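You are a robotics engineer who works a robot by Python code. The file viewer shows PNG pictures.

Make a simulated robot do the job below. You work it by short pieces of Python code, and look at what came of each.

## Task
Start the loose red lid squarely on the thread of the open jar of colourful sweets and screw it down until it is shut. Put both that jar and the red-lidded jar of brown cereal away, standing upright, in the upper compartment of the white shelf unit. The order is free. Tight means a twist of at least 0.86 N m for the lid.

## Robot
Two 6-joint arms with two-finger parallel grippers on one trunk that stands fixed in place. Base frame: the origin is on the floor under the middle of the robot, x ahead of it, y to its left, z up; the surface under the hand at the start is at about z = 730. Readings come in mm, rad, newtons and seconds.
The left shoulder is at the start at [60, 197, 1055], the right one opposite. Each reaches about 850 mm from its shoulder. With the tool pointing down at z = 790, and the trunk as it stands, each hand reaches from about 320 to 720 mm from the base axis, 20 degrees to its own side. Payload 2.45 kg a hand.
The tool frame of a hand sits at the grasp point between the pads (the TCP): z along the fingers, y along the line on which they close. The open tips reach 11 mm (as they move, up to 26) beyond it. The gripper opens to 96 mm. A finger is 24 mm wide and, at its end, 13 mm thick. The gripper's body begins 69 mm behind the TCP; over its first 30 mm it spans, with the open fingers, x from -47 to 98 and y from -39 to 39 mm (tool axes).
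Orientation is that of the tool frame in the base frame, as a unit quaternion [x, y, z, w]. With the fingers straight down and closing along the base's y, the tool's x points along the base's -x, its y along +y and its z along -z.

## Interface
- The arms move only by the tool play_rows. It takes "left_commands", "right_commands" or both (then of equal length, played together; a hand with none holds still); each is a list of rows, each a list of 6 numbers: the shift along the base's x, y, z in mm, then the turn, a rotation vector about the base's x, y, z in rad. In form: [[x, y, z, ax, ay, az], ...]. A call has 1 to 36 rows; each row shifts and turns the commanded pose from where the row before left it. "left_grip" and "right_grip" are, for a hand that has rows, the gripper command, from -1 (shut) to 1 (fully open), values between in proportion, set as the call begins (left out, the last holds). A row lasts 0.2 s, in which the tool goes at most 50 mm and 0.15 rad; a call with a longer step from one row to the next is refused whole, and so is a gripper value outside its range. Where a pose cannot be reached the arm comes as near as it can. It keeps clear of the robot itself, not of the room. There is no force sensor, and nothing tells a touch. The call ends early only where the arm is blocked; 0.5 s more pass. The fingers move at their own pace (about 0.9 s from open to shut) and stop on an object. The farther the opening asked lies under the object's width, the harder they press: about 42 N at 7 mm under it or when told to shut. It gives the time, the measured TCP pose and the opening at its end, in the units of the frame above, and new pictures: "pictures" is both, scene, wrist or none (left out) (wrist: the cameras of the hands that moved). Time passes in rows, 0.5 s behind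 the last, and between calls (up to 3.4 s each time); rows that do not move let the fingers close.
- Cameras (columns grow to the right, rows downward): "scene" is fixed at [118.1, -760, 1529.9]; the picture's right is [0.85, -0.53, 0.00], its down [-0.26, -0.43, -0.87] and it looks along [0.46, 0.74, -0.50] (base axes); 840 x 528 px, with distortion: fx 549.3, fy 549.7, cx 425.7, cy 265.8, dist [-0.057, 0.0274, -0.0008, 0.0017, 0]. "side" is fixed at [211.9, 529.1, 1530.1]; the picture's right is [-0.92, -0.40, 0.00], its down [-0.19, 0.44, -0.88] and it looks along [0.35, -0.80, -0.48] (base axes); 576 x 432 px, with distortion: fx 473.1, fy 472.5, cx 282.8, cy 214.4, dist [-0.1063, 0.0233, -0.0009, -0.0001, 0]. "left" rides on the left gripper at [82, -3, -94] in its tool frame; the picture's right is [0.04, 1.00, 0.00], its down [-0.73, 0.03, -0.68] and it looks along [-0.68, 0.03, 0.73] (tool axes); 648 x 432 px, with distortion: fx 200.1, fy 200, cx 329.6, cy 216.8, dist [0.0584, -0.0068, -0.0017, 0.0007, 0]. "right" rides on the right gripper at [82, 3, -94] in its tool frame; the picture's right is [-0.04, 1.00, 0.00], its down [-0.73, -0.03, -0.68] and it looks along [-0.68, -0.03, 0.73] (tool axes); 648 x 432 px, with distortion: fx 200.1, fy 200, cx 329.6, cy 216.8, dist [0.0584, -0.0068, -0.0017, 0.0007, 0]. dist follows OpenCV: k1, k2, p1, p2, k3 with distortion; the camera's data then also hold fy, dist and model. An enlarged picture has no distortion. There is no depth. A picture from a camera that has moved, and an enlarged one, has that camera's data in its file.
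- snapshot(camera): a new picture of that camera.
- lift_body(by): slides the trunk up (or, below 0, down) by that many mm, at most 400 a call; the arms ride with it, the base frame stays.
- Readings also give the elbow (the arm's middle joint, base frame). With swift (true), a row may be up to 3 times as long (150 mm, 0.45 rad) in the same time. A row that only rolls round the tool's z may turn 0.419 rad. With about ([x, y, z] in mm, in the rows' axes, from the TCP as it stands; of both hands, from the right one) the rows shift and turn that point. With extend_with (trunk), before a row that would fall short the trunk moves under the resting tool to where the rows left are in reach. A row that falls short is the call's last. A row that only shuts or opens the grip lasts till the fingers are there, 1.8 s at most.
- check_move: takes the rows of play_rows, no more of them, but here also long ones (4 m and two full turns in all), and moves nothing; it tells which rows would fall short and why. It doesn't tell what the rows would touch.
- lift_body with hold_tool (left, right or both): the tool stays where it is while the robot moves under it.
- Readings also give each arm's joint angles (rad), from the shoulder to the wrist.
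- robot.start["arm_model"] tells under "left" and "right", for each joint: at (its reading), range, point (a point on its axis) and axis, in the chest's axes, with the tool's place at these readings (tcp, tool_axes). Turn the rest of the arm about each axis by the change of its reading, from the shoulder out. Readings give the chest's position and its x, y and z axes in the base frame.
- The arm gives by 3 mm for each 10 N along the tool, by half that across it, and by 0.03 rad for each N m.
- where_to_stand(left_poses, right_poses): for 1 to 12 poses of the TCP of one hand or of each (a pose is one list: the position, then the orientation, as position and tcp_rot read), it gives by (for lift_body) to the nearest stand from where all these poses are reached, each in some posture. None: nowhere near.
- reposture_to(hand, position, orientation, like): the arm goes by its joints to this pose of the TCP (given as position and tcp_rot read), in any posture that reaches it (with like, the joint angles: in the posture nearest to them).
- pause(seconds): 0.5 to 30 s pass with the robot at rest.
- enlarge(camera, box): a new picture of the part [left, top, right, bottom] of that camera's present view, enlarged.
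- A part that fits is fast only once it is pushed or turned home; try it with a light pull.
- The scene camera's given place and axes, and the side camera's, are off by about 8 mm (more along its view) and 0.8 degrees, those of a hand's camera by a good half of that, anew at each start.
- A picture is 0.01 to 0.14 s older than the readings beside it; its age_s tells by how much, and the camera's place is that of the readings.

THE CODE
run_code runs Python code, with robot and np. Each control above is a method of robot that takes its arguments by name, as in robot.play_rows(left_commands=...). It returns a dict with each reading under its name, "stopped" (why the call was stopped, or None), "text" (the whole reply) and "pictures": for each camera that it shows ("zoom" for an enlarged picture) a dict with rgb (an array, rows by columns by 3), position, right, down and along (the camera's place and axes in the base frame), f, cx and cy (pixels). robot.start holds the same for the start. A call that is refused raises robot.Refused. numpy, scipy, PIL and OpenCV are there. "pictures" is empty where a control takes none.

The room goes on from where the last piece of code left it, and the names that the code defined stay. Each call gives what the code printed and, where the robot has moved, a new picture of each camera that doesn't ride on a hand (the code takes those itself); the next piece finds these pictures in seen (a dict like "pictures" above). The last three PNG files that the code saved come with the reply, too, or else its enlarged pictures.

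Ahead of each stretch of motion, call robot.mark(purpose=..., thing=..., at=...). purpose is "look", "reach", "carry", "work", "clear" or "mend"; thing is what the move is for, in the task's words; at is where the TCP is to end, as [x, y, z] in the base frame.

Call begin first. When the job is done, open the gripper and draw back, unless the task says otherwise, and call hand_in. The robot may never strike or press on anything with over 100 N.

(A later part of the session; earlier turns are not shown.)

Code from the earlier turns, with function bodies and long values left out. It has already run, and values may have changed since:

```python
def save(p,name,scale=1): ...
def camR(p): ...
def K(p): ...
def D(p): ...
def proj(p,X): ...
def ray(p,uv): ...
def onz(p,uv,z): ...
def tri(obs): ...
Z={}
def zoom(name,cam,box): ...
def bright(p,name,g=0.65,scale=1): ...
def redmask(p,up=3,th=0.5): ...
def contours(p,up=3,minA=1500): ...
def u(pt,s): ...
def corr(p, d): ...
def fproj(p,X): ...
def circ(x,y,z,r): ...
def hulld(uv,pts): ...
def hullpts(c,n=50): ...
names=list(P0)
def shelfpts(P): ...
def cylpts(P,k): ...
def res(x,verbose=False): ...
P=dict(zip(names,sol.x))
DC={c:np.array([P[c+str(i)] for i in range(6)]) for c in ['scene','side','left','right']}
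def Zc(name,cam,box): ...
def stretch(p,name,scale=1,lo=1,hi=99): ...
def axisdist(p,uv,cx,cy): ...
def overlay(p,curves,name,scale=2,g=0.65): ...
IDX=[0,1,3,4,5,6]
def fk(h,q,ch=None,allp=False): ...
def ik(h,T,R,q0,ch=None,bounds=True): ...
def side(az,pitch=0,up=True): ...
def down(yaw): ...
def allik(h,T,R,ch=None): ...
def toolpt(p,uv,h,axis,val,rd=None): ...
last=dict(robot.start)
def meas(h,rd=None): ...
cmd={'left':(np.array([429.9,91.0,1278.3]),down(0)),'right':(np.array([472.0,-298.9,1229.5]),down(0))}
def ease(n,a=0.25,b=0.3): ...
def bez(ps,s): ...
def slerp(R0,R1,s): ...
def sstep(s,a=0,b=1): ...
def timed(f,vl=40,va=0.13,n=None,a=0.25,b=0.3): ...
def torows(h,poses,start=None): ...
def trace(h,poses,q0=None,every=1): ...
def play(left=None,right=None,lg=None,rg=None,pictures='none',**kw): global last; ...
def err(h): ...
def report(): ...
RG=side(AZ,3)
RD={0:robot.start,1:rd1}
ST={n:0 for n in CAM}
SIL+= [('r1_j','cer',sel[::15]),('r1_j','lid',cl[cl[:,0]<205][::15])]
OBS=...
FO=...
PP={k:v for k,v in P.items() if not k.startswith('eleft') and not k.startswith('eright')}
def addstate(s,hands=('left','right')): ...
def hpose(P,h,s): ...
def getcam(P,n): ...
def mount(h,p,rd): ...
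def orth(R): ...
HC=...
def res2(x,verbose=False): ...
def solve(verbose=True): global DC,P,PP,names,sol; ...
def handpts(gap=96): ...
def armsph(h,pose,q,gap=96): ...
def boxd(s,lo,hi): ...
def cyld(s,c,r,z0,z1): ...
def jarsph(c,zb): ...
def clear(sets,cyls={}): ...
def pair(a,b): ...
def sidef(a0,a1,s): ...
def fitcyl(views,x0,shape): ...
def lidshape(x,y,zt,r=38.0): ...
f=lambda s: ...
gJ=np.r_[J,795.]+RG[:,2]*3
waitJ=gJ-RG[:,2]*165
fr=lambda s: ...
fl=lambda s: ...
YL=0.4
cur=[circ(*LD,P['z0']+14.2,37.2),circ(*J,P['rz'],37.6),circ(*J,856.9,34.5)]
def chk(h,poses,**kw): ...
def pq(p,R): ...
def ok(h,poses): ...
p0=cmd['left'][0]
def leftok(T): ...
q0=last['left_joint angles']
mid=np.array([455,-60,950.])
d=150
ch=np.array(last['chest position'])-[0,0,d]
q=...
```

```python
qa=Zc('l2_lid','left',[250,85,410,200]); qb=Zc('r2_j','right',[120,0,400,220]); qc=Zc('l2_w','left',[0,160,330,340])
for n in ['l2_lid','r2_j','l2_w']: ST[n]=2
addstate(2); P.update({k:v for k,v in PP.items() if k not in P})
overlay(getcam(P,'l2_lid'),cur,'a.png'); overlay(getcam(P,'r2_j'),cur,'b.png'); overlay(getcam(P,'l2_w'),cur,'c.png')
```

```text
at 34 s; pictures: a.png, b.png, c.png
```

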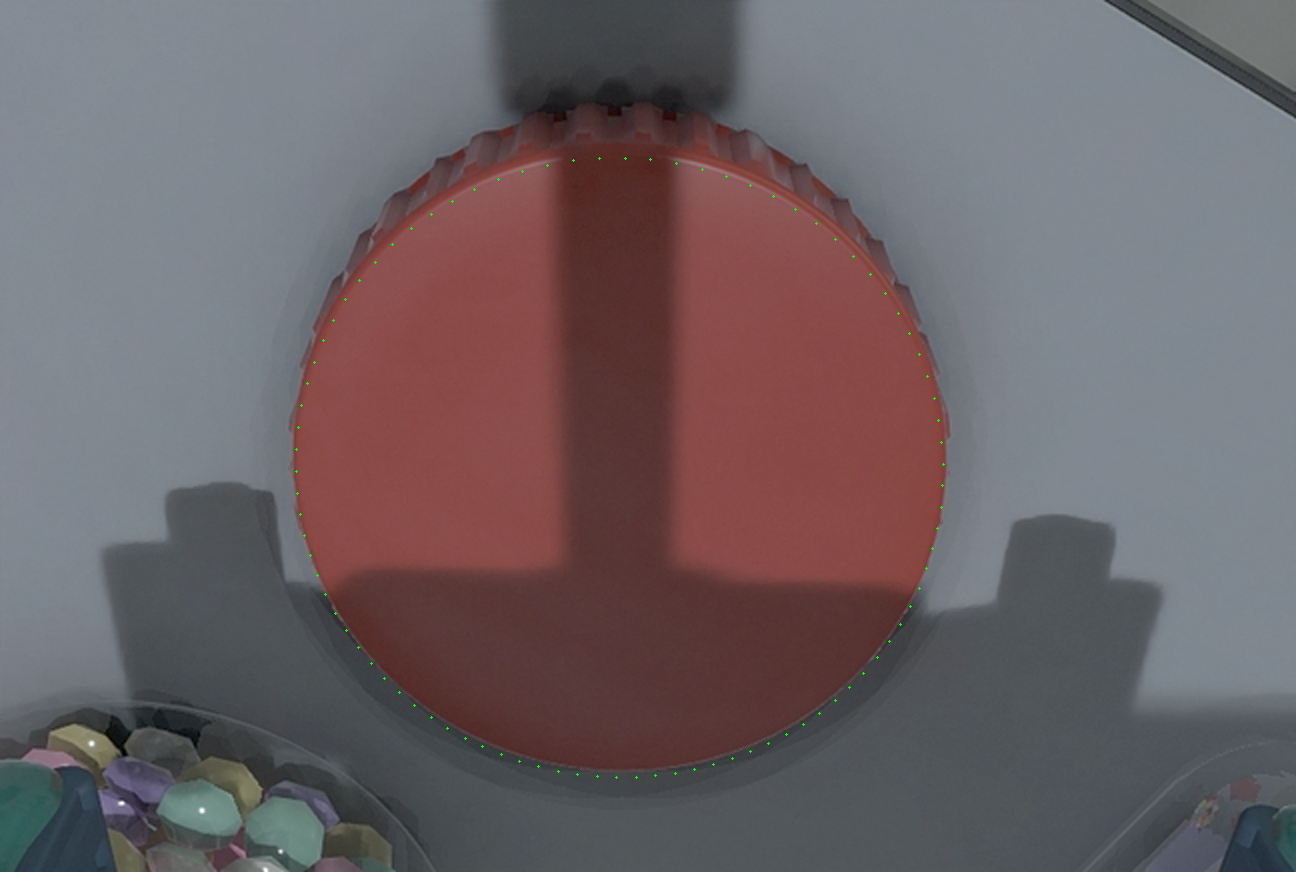

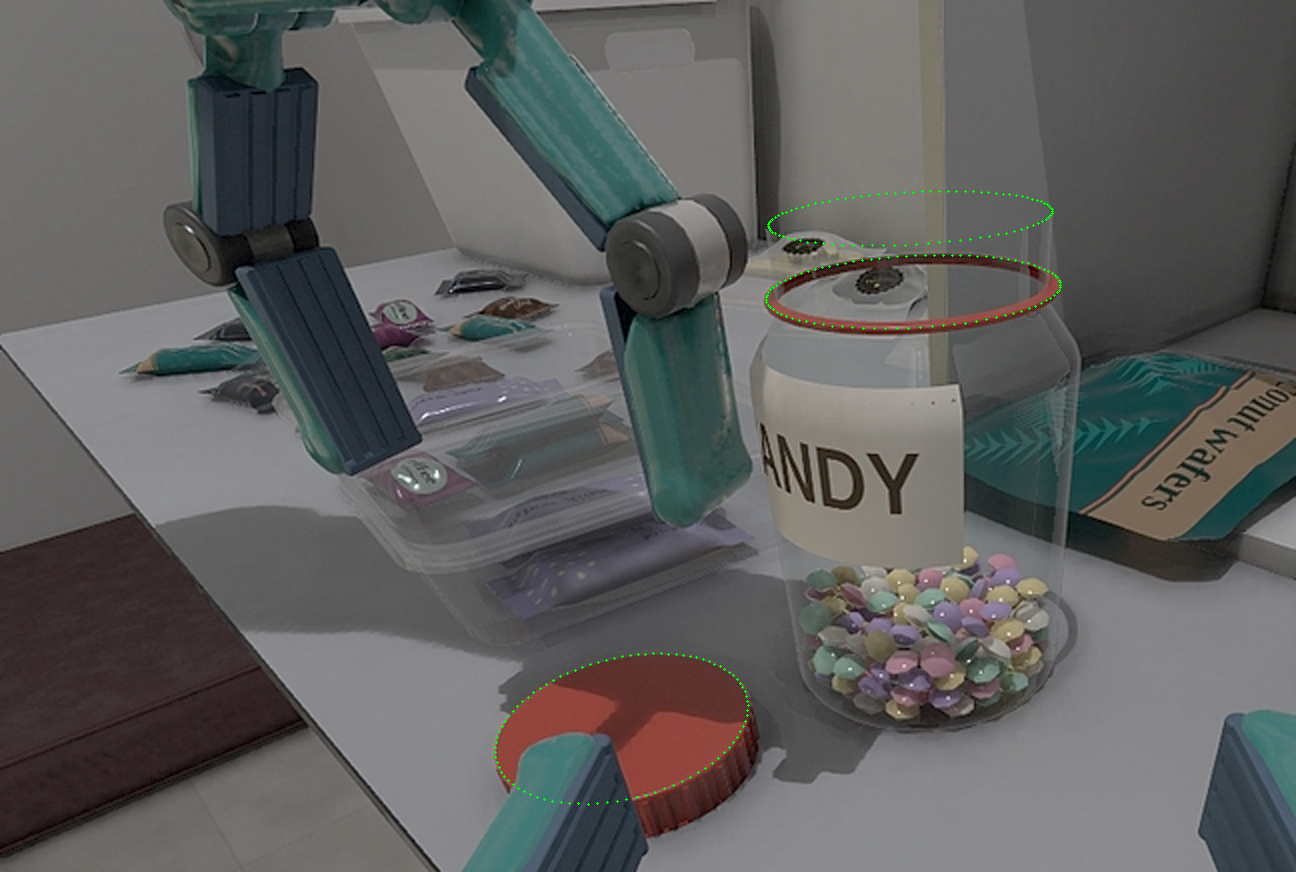

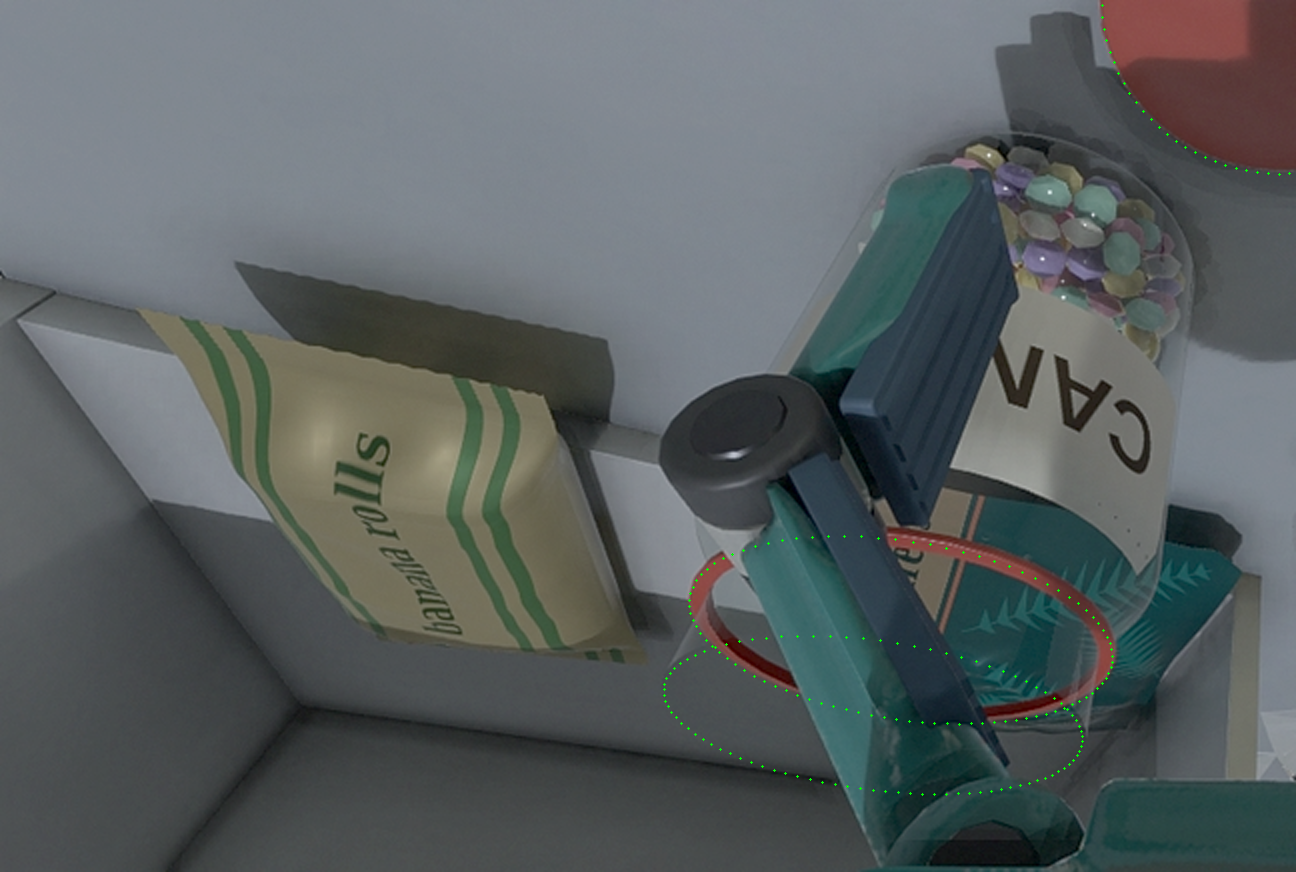

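```python
def adv(gap):
    yo=36.9-(96-gap)/2; return np.sqrt(51.9**2-yo**2)-np.sqrt(51.9**2-36.9**2)
cs=contours(Z['l2_lid']); c=max(cs,key=len); SIL.append(('l2_lid','lid',hullpts(c,60)))
cs=contours(Z['r2_j'],minA=600)
for c in cs: print(c.min(0),c.max(0))
cr=[c for c in cs if c[:,1].max()<180 and c[:,0].max()>500][0]; SIL.append(('r2_j','rim',hullpts(cr,50)))
cl=[c for c in cs if c[:,1].min()>300 and c[:,0].max()>350][0]; SIL.append(('r2_j','lid',cl[(cl[:,1]<362)|(cl[:,0]>335)][::15]))
SIL.append(('l2_w','rim',np.array([u(p,2) for p in [(689,597),(700,565),(705,642),(740,670),(780,690),(900,528),(960,536),(1020,556),(1075,592),(1114,650),(1095,692),(1040,715)]])))
OBS+=[('l2_w','P3',u((137,309),2)),('l2_w','P4',u((544,395),2)),('l2_w','FLB',u((1261,576),2))]
FO+=[('r2_j','left','cap',1,1,u((192,243),2)),('r2_j','left','cap',1,-1,u((635,270),2)),('r2_j','left','tip',-1,1,u((422,440),2)),('r2_j','left','tip',1,1,u((356,472),2))]
import inspect
def res2(x,verbose=False):
    P=dict(zip(names,x)); need=set([o[0] for o in OBS]+[o[0] for o in FO]+[o[0] for o in SIL])
    C={n:getcam(P,n) for n in need}
    r=[]; pts=shelfpts(P)
    for k in ['L1','L2']: pts[k]=np.array([P[k+'x'],P[k+'y'],P[k+'z']])
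    pts['TL']=np.array([P['tlx'],P['tly'],P['z0']])
    for n,k,uv in OBS:
        e=fproj(C[n],pts[k])[0]-uv; r+=list(e/(0.6 if n.endswith('0') else 3.0 if k in('BRM','BLM','BRB','BRT','BLT') else 1.0))
        if verbose and np.abs(e).max()>1.5: print(n,k,e)
    for n,h,kind,sx,sy,uv in FO:
        g=RD[ST[n]][h+'_finger_gap']; a=adv(g); dy=(96.1-g)/2
        L={'tip':(sx*P['pw'],sy*(48-dy),P['zt']+a),'base':(sx*P['pw'],sy*(48-dy),P['zb']+a),'cap':(sx*P['kx'],sy*(P['ky']-dy),P['kz']+a)}[kind]
        T,R=hpose(P,h,ST[n]); e=fproj(C[n],T+R@L)[0]-uv; r+=list(e/(1.0 if kind=='cap' else 2.0))
        if verbose and (np.abs(e).max()>3 or ST[n]==2): print(n,kind,sx,sy,e)
    for n,k,cp in SIL:
        e=hulld(fproj(C[n],cylpts(P,k)),cp); r+=list(e/(3 if n=='l2_lid' else 1.5))
        if verbose: print(n,k,'sil',e.mean().round(2),e.std().round(2))
    for c in ['scene','side','left','right']:
        d=np.array([P[c+str(i)] for i in range(6)]); s=(8,0.014) if c in('scene','side') else (5,0.008)
        r+=list(d[:3]/s[0])+list(d[3:]/s[1])
    for k in names:
        if k.startswith('eleft') or k.startswith('eright'): r.append(P[k]/(0.7 if int(k[-1])<3 else 0.002))
    r+=[(P['zt']-11)/0.5,(P['pw']-11.5)/1,(P['rh']-2)/1]
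    return np.array(r)
solve()
```

```text
[247. 327.] [378.33 418.  ]
[382.33 135.67] [530.   166.67]
[407.33 127.33] [509. 138.]
s_top BLT [-5.67 -0.36]
s_mid FLM [-0.28 -1.62]
s_mid BLM [1.58 0.72]
s_bot FRB [-2.22  0.46]
s_bot BRB [-1.26 -3.88]
d_top BRT [ 4.   -0.27]
l_sh BRM [3.58 0.28]
s_bot P4 [-2.49  0.72]
r_f base -1 1 [-4.22  0.99]
r2_j cap 1 1 [-0.12  1.6 ]
r2_j cap 1 -1 [ 0.71 -0.  ]
r2_j tip -1 1 [-0.77 -0.67]
r2_j tip 1 1 [-2.12 -0.4 ]
zs rim sil -0.21 0.28
zd rim sil 0.08 0.31
zr rim sil 0.17 0.35
zl rim sil -0.26 0.34
zd lid sil 0.16 0.29
zr lid sil -0.1 0.66
zl lid sil -0.45 0.68
zs lid sil 0.11 0.43
zs cer sil 0.08 0.33
zd cer sil 0.12 0.37
zr cer sil -0.11 0.47
zl cer sil -0.07 0.14
r1_j cer sil -0.0 0.64
r1_j lid sil -0.05 0.3
l2_lid lid sil 0.03 1.26
r2_j rim sil -0.06 0.24
r2_j lid sil 0.01 0.34
l2_w rim sil 1.02 0.83
sx=694.7(0.9) sy=-396.6(0.8) syaw=-0.001(0.002) W=395.3(1) Dp=300.5(2) H=588.6(1) hm=297.9(0.8) t=12.1(0.8) z0=730.9(0.7) tcx=395.3(0.7) tcy=-395.9(0.8) P1x=873.2(4) P1y=229.6(3) P1z=752.4(4) P2x=916.9(3) P2y=367.4(4) P2z=749.9(3) P3x=651.0(0.9) P3y=-334.7(0.7) P3z=756.3(0.9) P4x=641.7(1) P4y=-242.3(0.8) P4z=759.5(1) lx=460.6(0.5) ly=-99.6(0.5) lh=14.2(0.4) lr=37.6(0.1) cx=450.6(0.5) cy=-214.1(0.5) cz=860.4(0.6) cr=38.0(0.1) rx=560.0(0.5) ry=-129.6(0.5) rz=842.4(0.6) rr=37.6(0.1) rh=1.4(0.3) pw=11.4(0.2) zt=10.8(0.5) zb=-31.6(0.6) kx=12.8(0.3) ky=60.4(0.2) kz=-35.3(0.5) scene0=-2.2(1) scene1=-3.1(1) scene2=-3.4(2) scene3=-0.003(0.001) scene4=-0.008(0.002) scene5=-0.007(0.001) side0=-2.3(1) side1=7.4(1) side2=6.0(2) side3=0.004(0.001) side4=-0.003(0.002) side5=0.010(0.001) left0=-2.0(0.3) left1=-4.6(0.4) left2=5.4(0.5) left3=-0.001(0.002) left4=0.000(0.002) left5=0.001(0.001) right0=1.2(0.3) right1=1.4(0.4) right2=-5.5(0.5) right3=0.000(0.002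) right4=-0.001(0.002) right5=-0.002(0.001) L1x=426.4(0.8) L1y=-247.5(0.8) L1z=830.1(0.9) L2x=424.0(1) L2y=-250.6(1) L2z=788.1(1) tlx=397.6(2) tly=780.0(3) eleft0_0=-0.4(0.7) eleft0_1=0.1(0.6) eleft0_2=0.2(0.7) eleft0_3=0.001(0.002) eleft0_4=-0.001(0.002) eleft0_5=0.000(0.002) eright0_0=0.4(0.6) eright0_1=0.2(0.6) eright0_2=-1.4(0.8) eright0_3=0.001(0.002) eright0_4=-0.001(0.002) eright0_5=-0.000(0.002) eright1_0=-0.3(0.5) eright1_1=-0.5(0.5) eright1_2=0.4(0.5) eright1_3=0.000(0.002) eright1_4=0.001(0.002) eright1_5=-0.000(0.002) eleft2_0=0.3(0.5) eleft2_1=0.2(0.4) eleft2_2=0.2(0.5) eleft2_3=-0.000(0.002) eleft2_4=0.000(0.002) eleft2_5=-0.001(0.002) eright2_0=0.0(0.5) eright2_1=-0.1(0.5) eright2_2=-0.2(0.5) eright2_3=0.000(0.002) eright2_4=-0.001(0.002) eright2_5=0.000(0.002)
at 34 s; pictures: none, as the robot has not moved
```

```python
J=np.array([P['rx'],P['ry']]); LD=np.array([P['lx'],P['ly']]); gL=np.r_[LD,752.]
robot.mark(purpose='reach',thing='loose red lid',at=[float(v) for v in gL])
r=robot.lift_body(by=-150,hold_tool='both'); last=r; print(r['text']); report()
```

```text
time_s: 36.5
left_position: [460.0, -94.5, 830.5]
left_tcp_rot: [-0.2, 0.98, 0.001, 0.0]
left_finger_gap: 90.0
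left_joint angles: [-0.684, 0.845, 0.0, 1.424, -0.3, 1.117, 1.251]
left_elbow: [270.0, 102.4, 1149.3]
right_position: [445.6, -244.6, 805.2]
right_tcp_rot: [0.67, 0.278, 0.636, -0.263]
right_finger_gap: 96.0
right_joint angles: [0.77, 0.597, 0.0, 2.309, 1.559, 1.271, -0.009]
right_elbow: [218.8, -426.1, 1094.5]
trunk travel left (down, up): [-380.0, 210.0]
chest position: [1.3, -0.6, 903.9]
chest axes: [[1.0, 0.0, -0.0005], [0.0, 1.0, 0.0], [0.0005, 0.0, 1.0]]
t 36.5 stopped None chest [1.3, -0.6, 903.9]
  left [460.0, -94.5, 830.5] gap 90.0 dp [-0.5  0.   2. ] dr(mrad) [2. 0. 3.] q [-0.684, 0.845, 0.0, 1.424, -0.3, 1.117, 1.251]
  right [445.6, -244.6, 805.2] gap 96.0 dp [-0.4 -0.7  1.7] dr(mrad) [-1. -1.  0.] q [0.77, 0.597, 0.0, 2.309, 1.559, 1.271, -0.009]
at 37 s; pictures: scene, side
```

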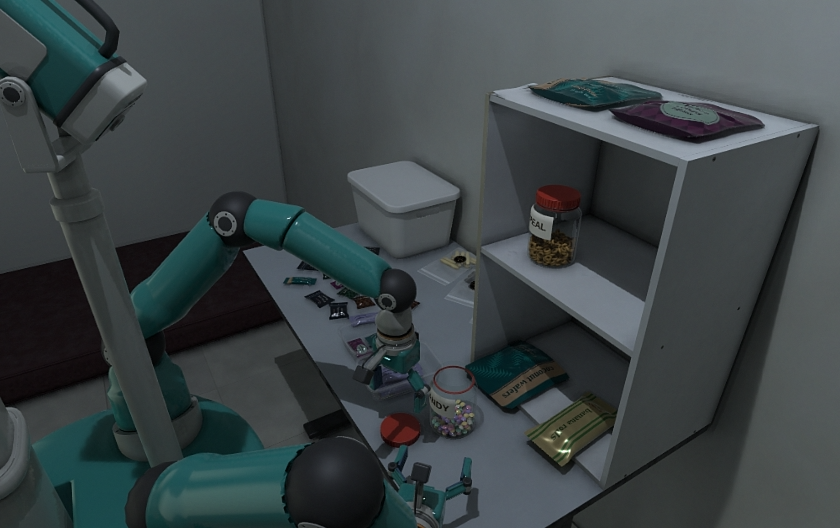

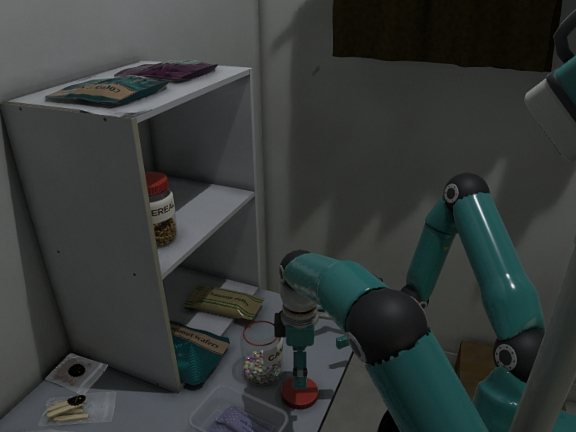

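```python
cmd['left']=(np.array([460.0,-94.8,829.8]),down(YL)); cmd['right']=(np.array([445.8,-244.3,804.2]),RG)
p0=cmd['left'][0]; gL=np.array([460.4,-99.2,751.8])
pL=timed(lambda s:(bez([p0,gL+[0,0,45],gL],s),down(YL)),n=6,a=0.35,b=0.55)
o,t=ok('left',pL); print(t); assert o
r=play(left=pL,pictures='wrist'); print([l for l in r['text'].split('\n') if 'reach' in l])
def cam(h,p=None,rd=None):
    p=dict(p if p is not None else robot.snapshot(camera=h)['pictures'][h])
    T,R=meas(h,rd); p['position']=T+R@HC[h][0]; p['right'],p['down'],p['along']=HC[h][1]@R.T
    return corr(p,DC[h])
def hz(h,box): return cam(h,robot.enlarge(camera=h,box=box)['pictures']['zoom'])
cur=[circ(*LD,P['z0']+14.2,37.2),circ(*LD,P['z0'],37.8)]
qa=hz('left',[200,140,460,310]); overlay(qa,cur[:1],'a.png'); qb=hz('right',[170,90,340,230]); overlay(qb,cur,'b.png')
qc=Zc('s5','scene',[365,390,445,460]); overlay(qc,cur[:1],'c.png',1.5)
```

```text
every row is in reach
t 38.0 stopped None chest [1.4, -0.6, 903.9]
  left [460.6, -100.4, 755.5] gap 90.0 dp [ 0.2 -1.2  3.7] dr(mrad) [-0.  2.  5.] q [-0.651, 0.956, 0.0, 1.501, -0.347, 0.935, 1.295]
  right [445.5, -243.7, 804.4] gap 96.0 dp [-0.3  0.6  0.2] dr(mrad) [-1. -1.  0.] q [0.77, 0.597, 0.0, 2.307, 1.559, 1.271, -0.01]
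[]
at 38 s; pictures: scene, side, a.png, b.png, c.png
```

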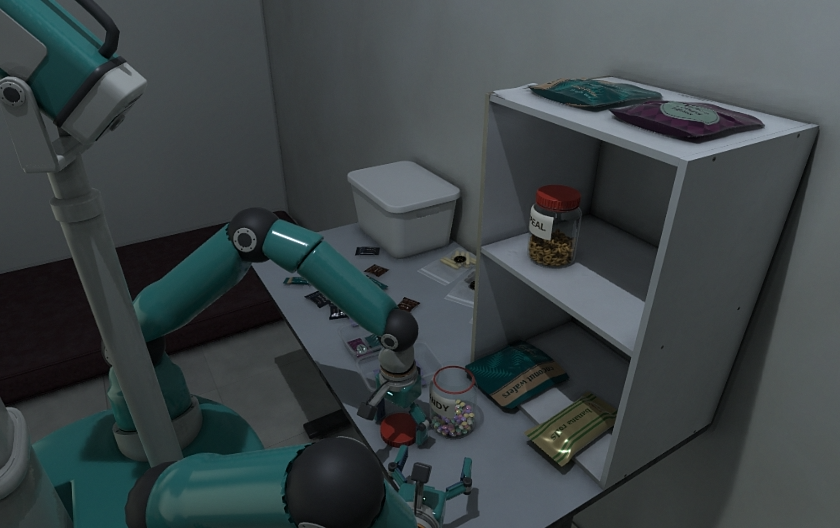

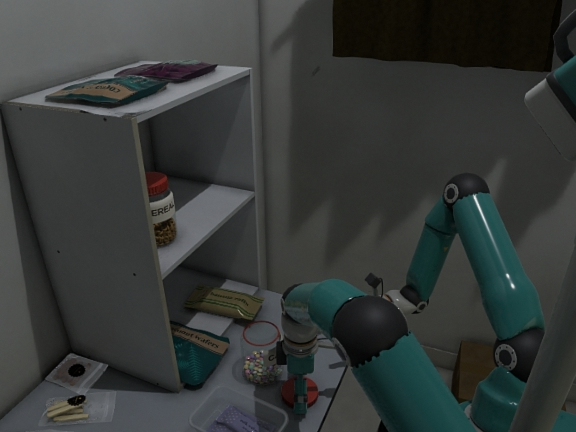

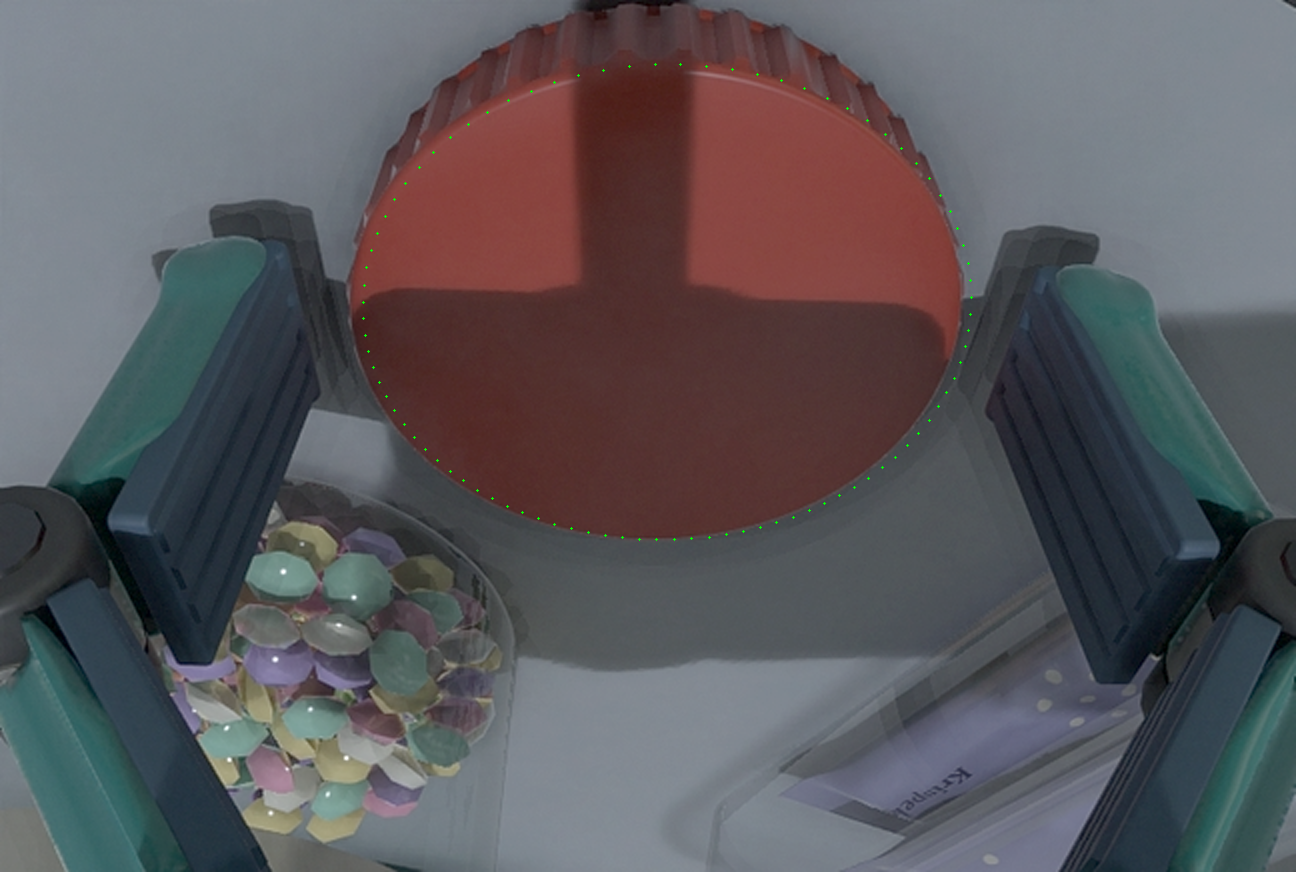

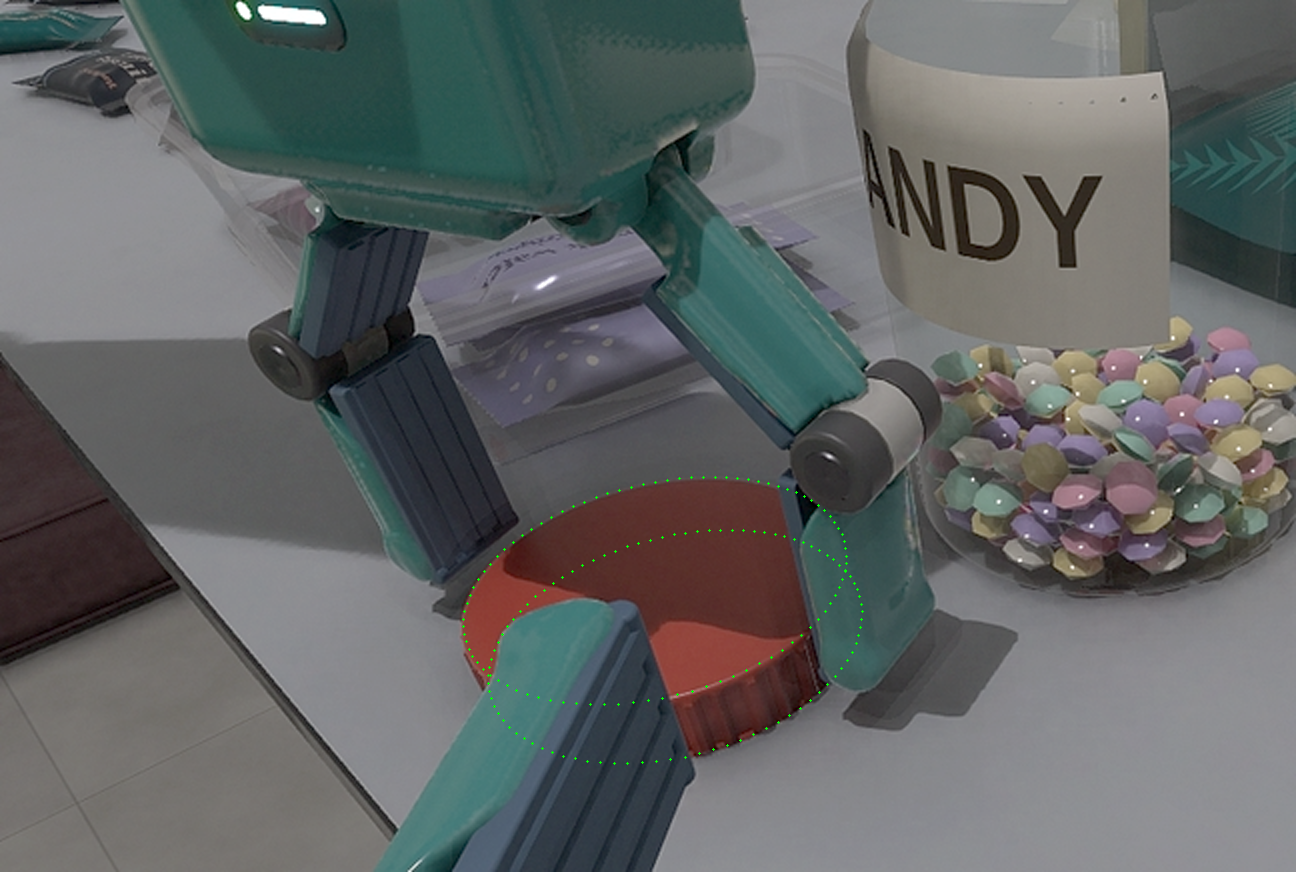

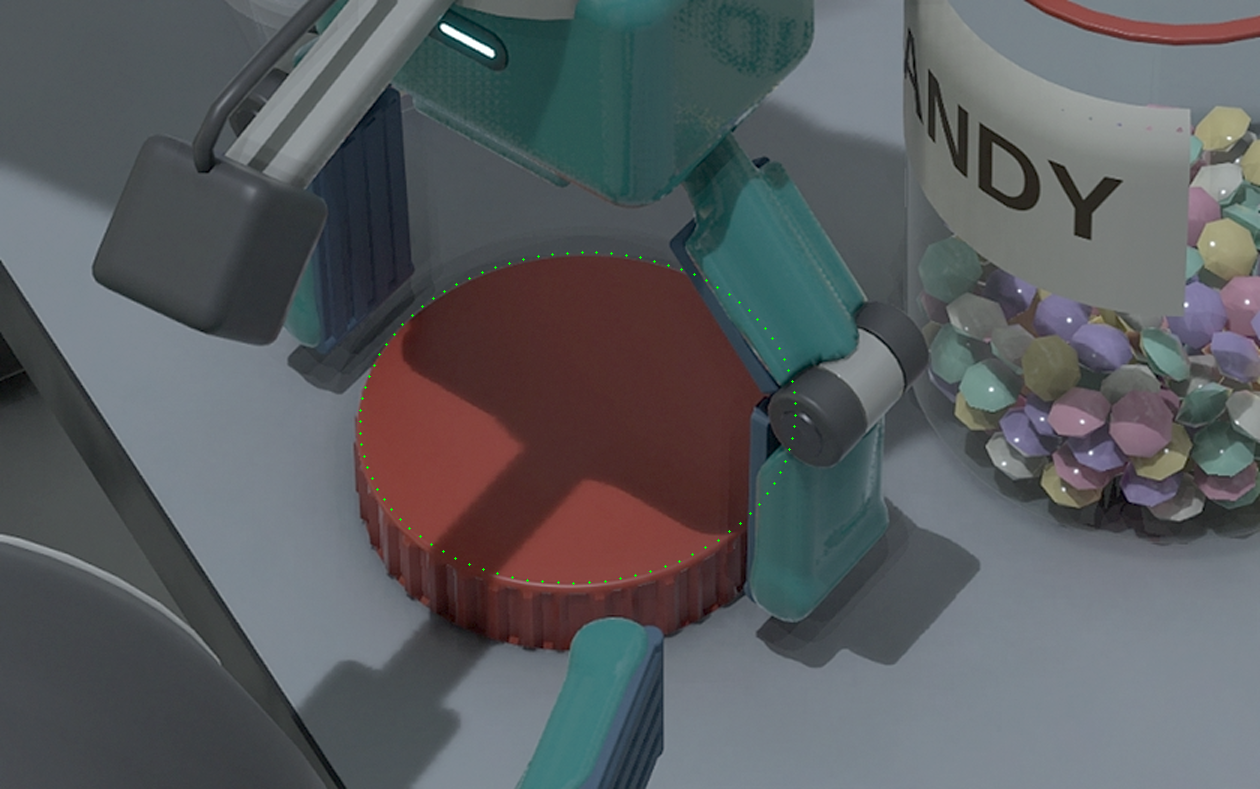

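```python
c=max(contours(qa),key=len); hp=hullpts(c,80)
x,s=fitcyl([(qa,hp)],[*LD,745.1],lambda x:lidshape(*x,r=37.7)); T,R=meas('left'); print('lid top centre',x,s,'in tool',R.T@(x-T))
dl=np.array([x[0]-T[0],x[1]-T[1],0]); print(dl)
p0=cmd['left'][0]
r=play(left=[(p0+[dl[0]*0.5,dl[1]*0.5,-3.2],down(YL))])
r=play(left=[cmd['left']]*3,lg=-1,pictures='wrist')
qa=hz('left',[200,130,460,310]); bright(qa,'a.png',scale=2); qb=hz('right',[170,90,340,230]); overlay(qb,cur,'b.png')
qc=Zc('s5','scene',[365,390,445,460]); overlay(qc,cur[:1],'c.png',1.5)
```

```text
lid top centre [ 461.69 -100.59  744.73] 0.5318309430570186 in tool [-0.95 -0.61 10.77]
[ 1.09 -0.19  0.  ]
t 38.4 stopped None chest [1.4, -0.7, 903.9]
  left [458.5, -99.5, 755.8] gap 90.0 dp [-2.4 -0.2  7.2] dr(mrad) [0. 0. 5.] q [-0.651, 0.956, 0.0, 1.499, -0.346, 0.935, 1.295]
  right [445.6, -243.7, 804.3] gap 96.0 dp [-0.2  0.6  0.1] dr(mrad) [-1. -1.  0.] q [0.77, 0.597, 0.0, 2.307, 1.559, 1.271, -0.01]
t 39.8 stopped None chest [1.4, -0.7, 903.8]
  left [458.5, -99.8, 755.7] gap 76.5 dp [-2.4 -0.5  7.1] dr(mrad) [1. 4. 3.] q [-0.651, 0.958, 0.0, 1.496, -0.344, 0.939, 1.293]
  right [445.6, -243.7, 804.3] gap 96.0 dp [-0.2  0.6  0.1] dr(mrad) [-1. -1.  0.] q [0.77, 0.597, 0.0, 2.307, 1.559, 1.271, -0.01]
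at 40 s; pictures: scene, side, a.png, b.png, c.png
```

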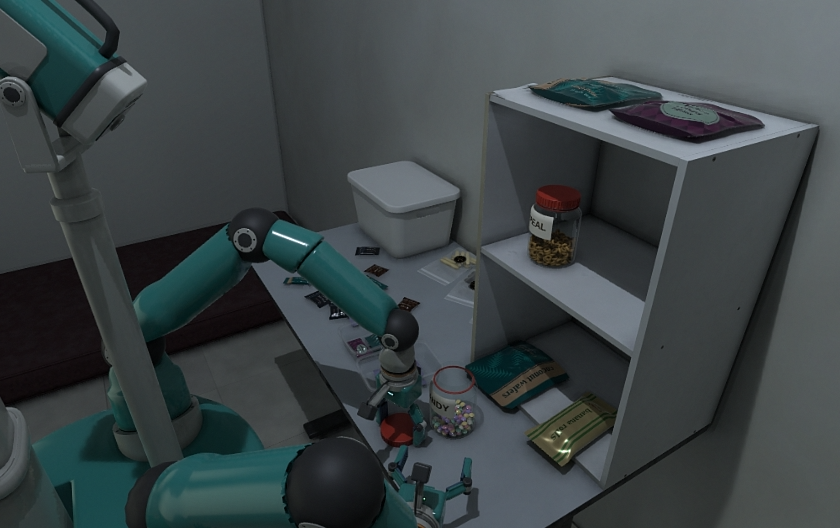

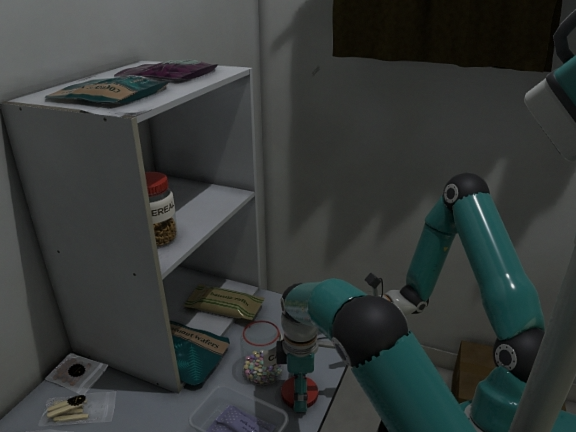

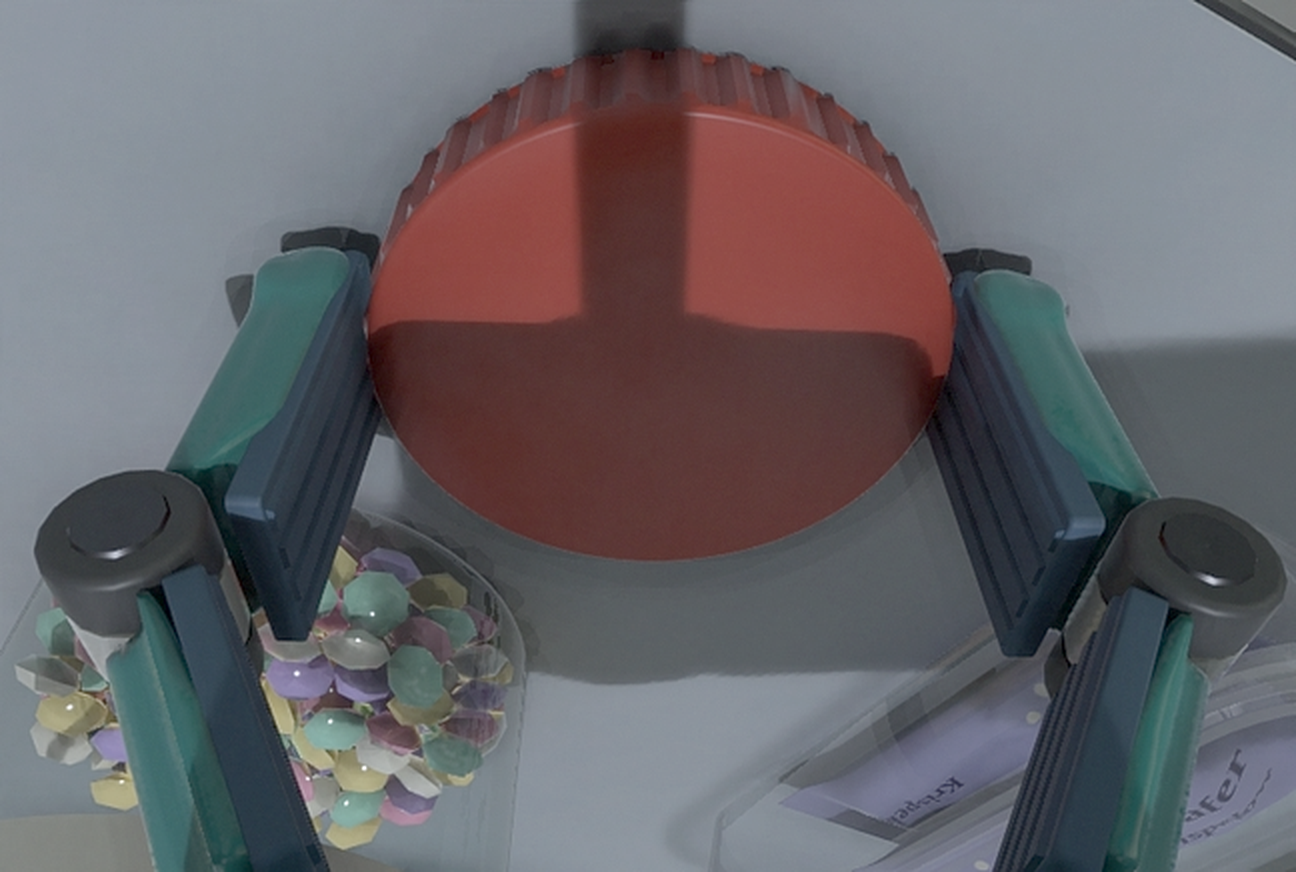

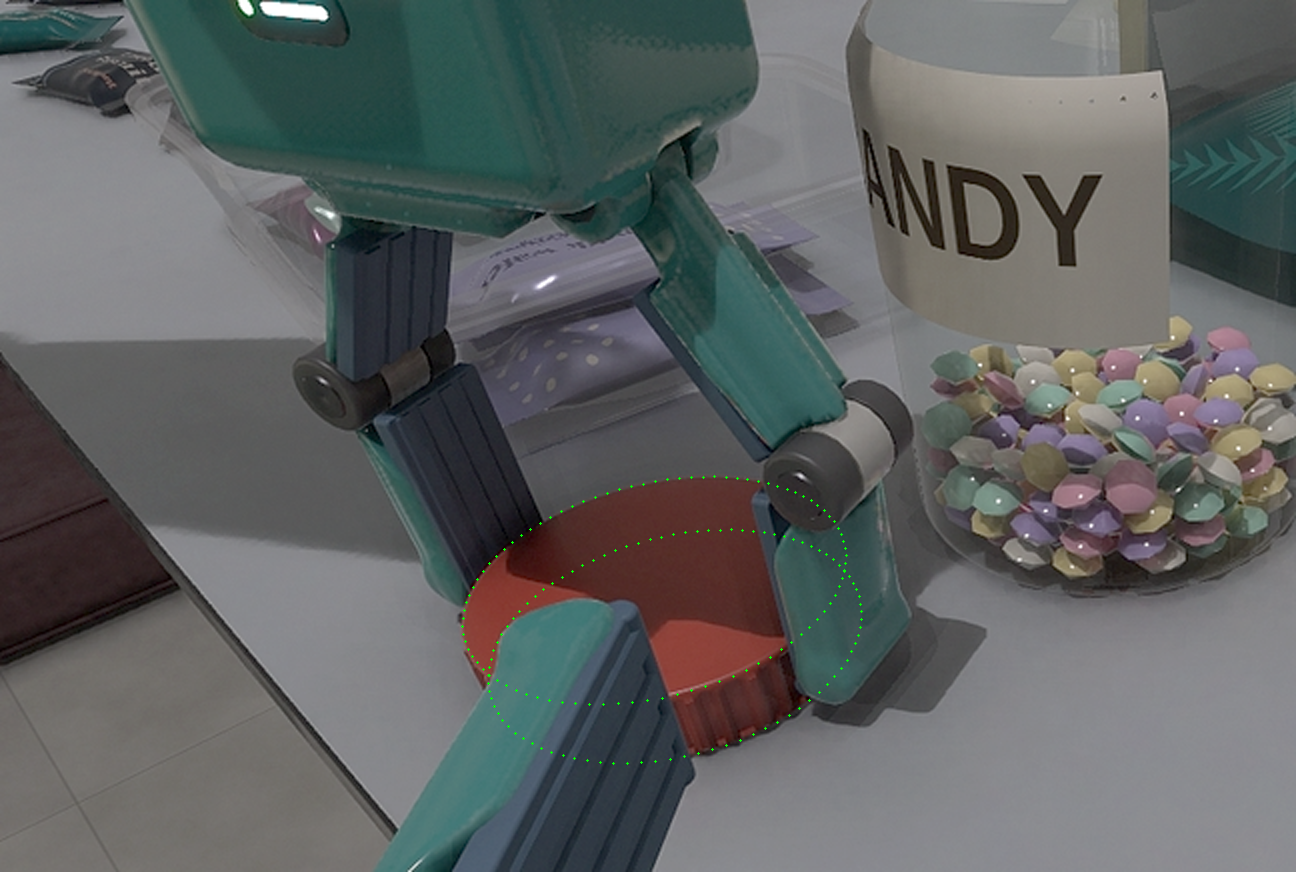

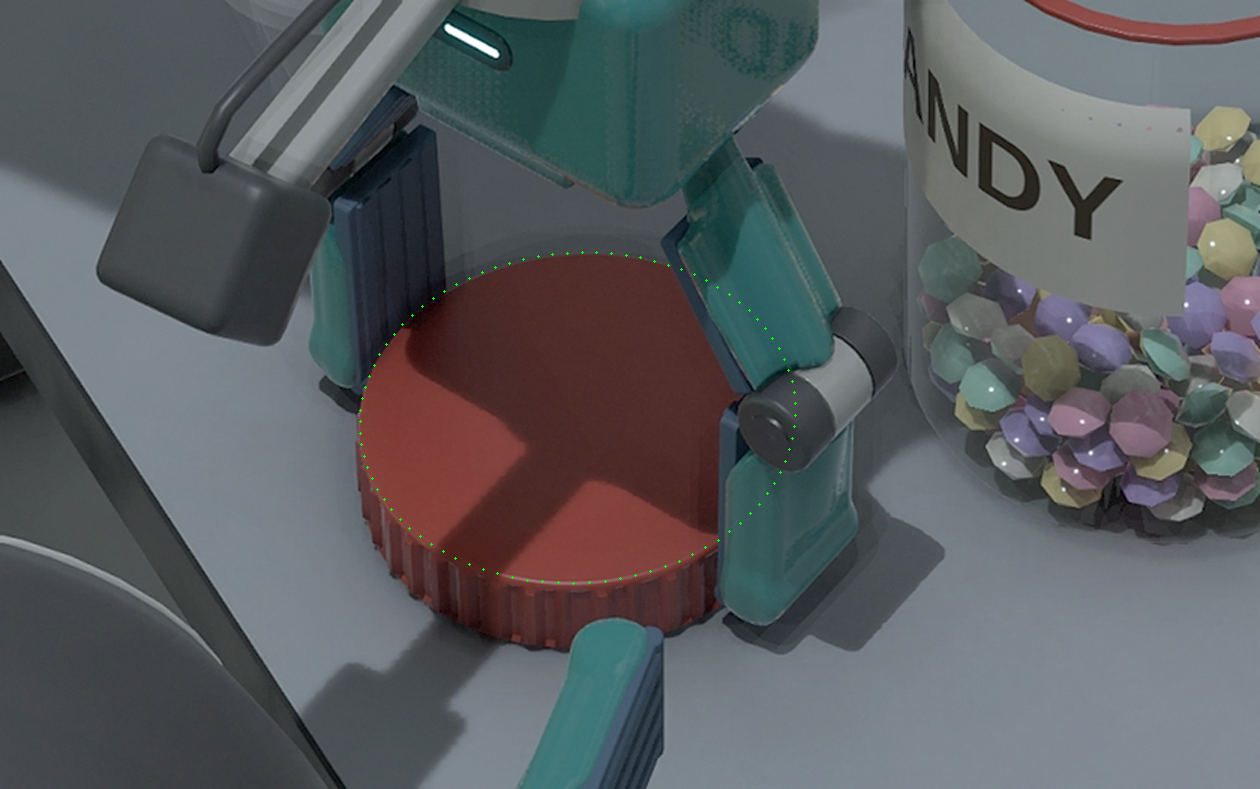

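```python
print(last['text'])
for uv in [(117,524),(1208,550)]: print('cap',toolpt(qa,u(uv,2),'left',0,P['kx'],last))
for uv in [(367,256),(954,280)]: print('tip',toolpt(qa,u(uv,2),'left',0,P['pw'],last))
for uv in [(305,640),(1004,654)]: print('base far',toolpt(qa,u(uv,2),'left',0,-P['pw'],last))
print('open: base far',[toolpt(getcam(P,'l_f'),u(uv,2),'left',0,-P['pw']) for uv in [(300,458),(1005,471)]],'tip',[toolpt(getcam(P,'l_f'),u(uv,2),'left',0,P['pw']) for uv in [(357,142),(958,162)]])
print('model cap',P['ky']-(96.1-76.5)/2,P['kz']+adv(76.5))
c=max(contours(qa),key=len); hp=hullpts(c,80)
T,R=meas('left')
x,s=fitcyl([(qa,hp)],[*LD,745.1],lambda x:lidshape(*x,r=37.7)); print('lid top centre',x,s,'in tool',R.T@(x-T))
za=hz('left',[240,160,310,260]); zb=hz('left',[370,160,440,260]); bright(za,'a.png',scale=2); bright(zb,'b.png',scale=2)
```

```text
time_s: 39.8
left_position: [458.5, -99.8, 755.7]
left_tcp_rot: [-0.2, 0.98, 0.001, -0.002]
left_finger_gap: 76.5
left_joint angles: [-0.651, 0.958, 0.0, 1.496, -0.344, 0.939, 1.293]
left_elbow: [291.2, 84.7, 1121.0]
right_position: [445.6, -243.7, 804.3]
right_tcp_rot: [0.67, 0.278, 0.636, -0.263]
right_finger_gap: 96.0
right_joint angles: [0.77, 0.597, 0.0, 2.307, 1.559, 1.271, -0.01]
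right_elbow: [218.8, -426.1, 1094.5]
left joints allow a turn about the tool's z of: [0.0, -1.571]
trunk travel left (down, up): [-380.0, 210.0]
chest position: [1.4, -0.7, 903.8]
chest axes: [[1.0, 0.0, -0.0006], [0.0, 1.0, 0.0001], [0.0006, -0.0001, 1.0]]
cap [ 12.79 -50.09 -28.22]
cap [ 12.79  50.22 -27.98]
tip [ 11.4  -37.51  18.17]
tip [11.4  37.16 17.18]
base far [-11.4  -39.13 -23.67]
base far [-11.4   39.23 -23.44]
open: base far [array([-11.4 , -48.92, -31.38]), array([-11.4 ,  49.36, -31.22])] tip [array([ 11.4 , -47.98,  11.01]), array([11.4 , 48.19, 10.79])]
model cap 50.59023614078449 -27.55631812675989
lid top centre [459.52 -99.27 745.08] 0.6671422771203696 in tool [-1.18  0.06 10.61]
at 40 s; pictures: a.png, b.png
```

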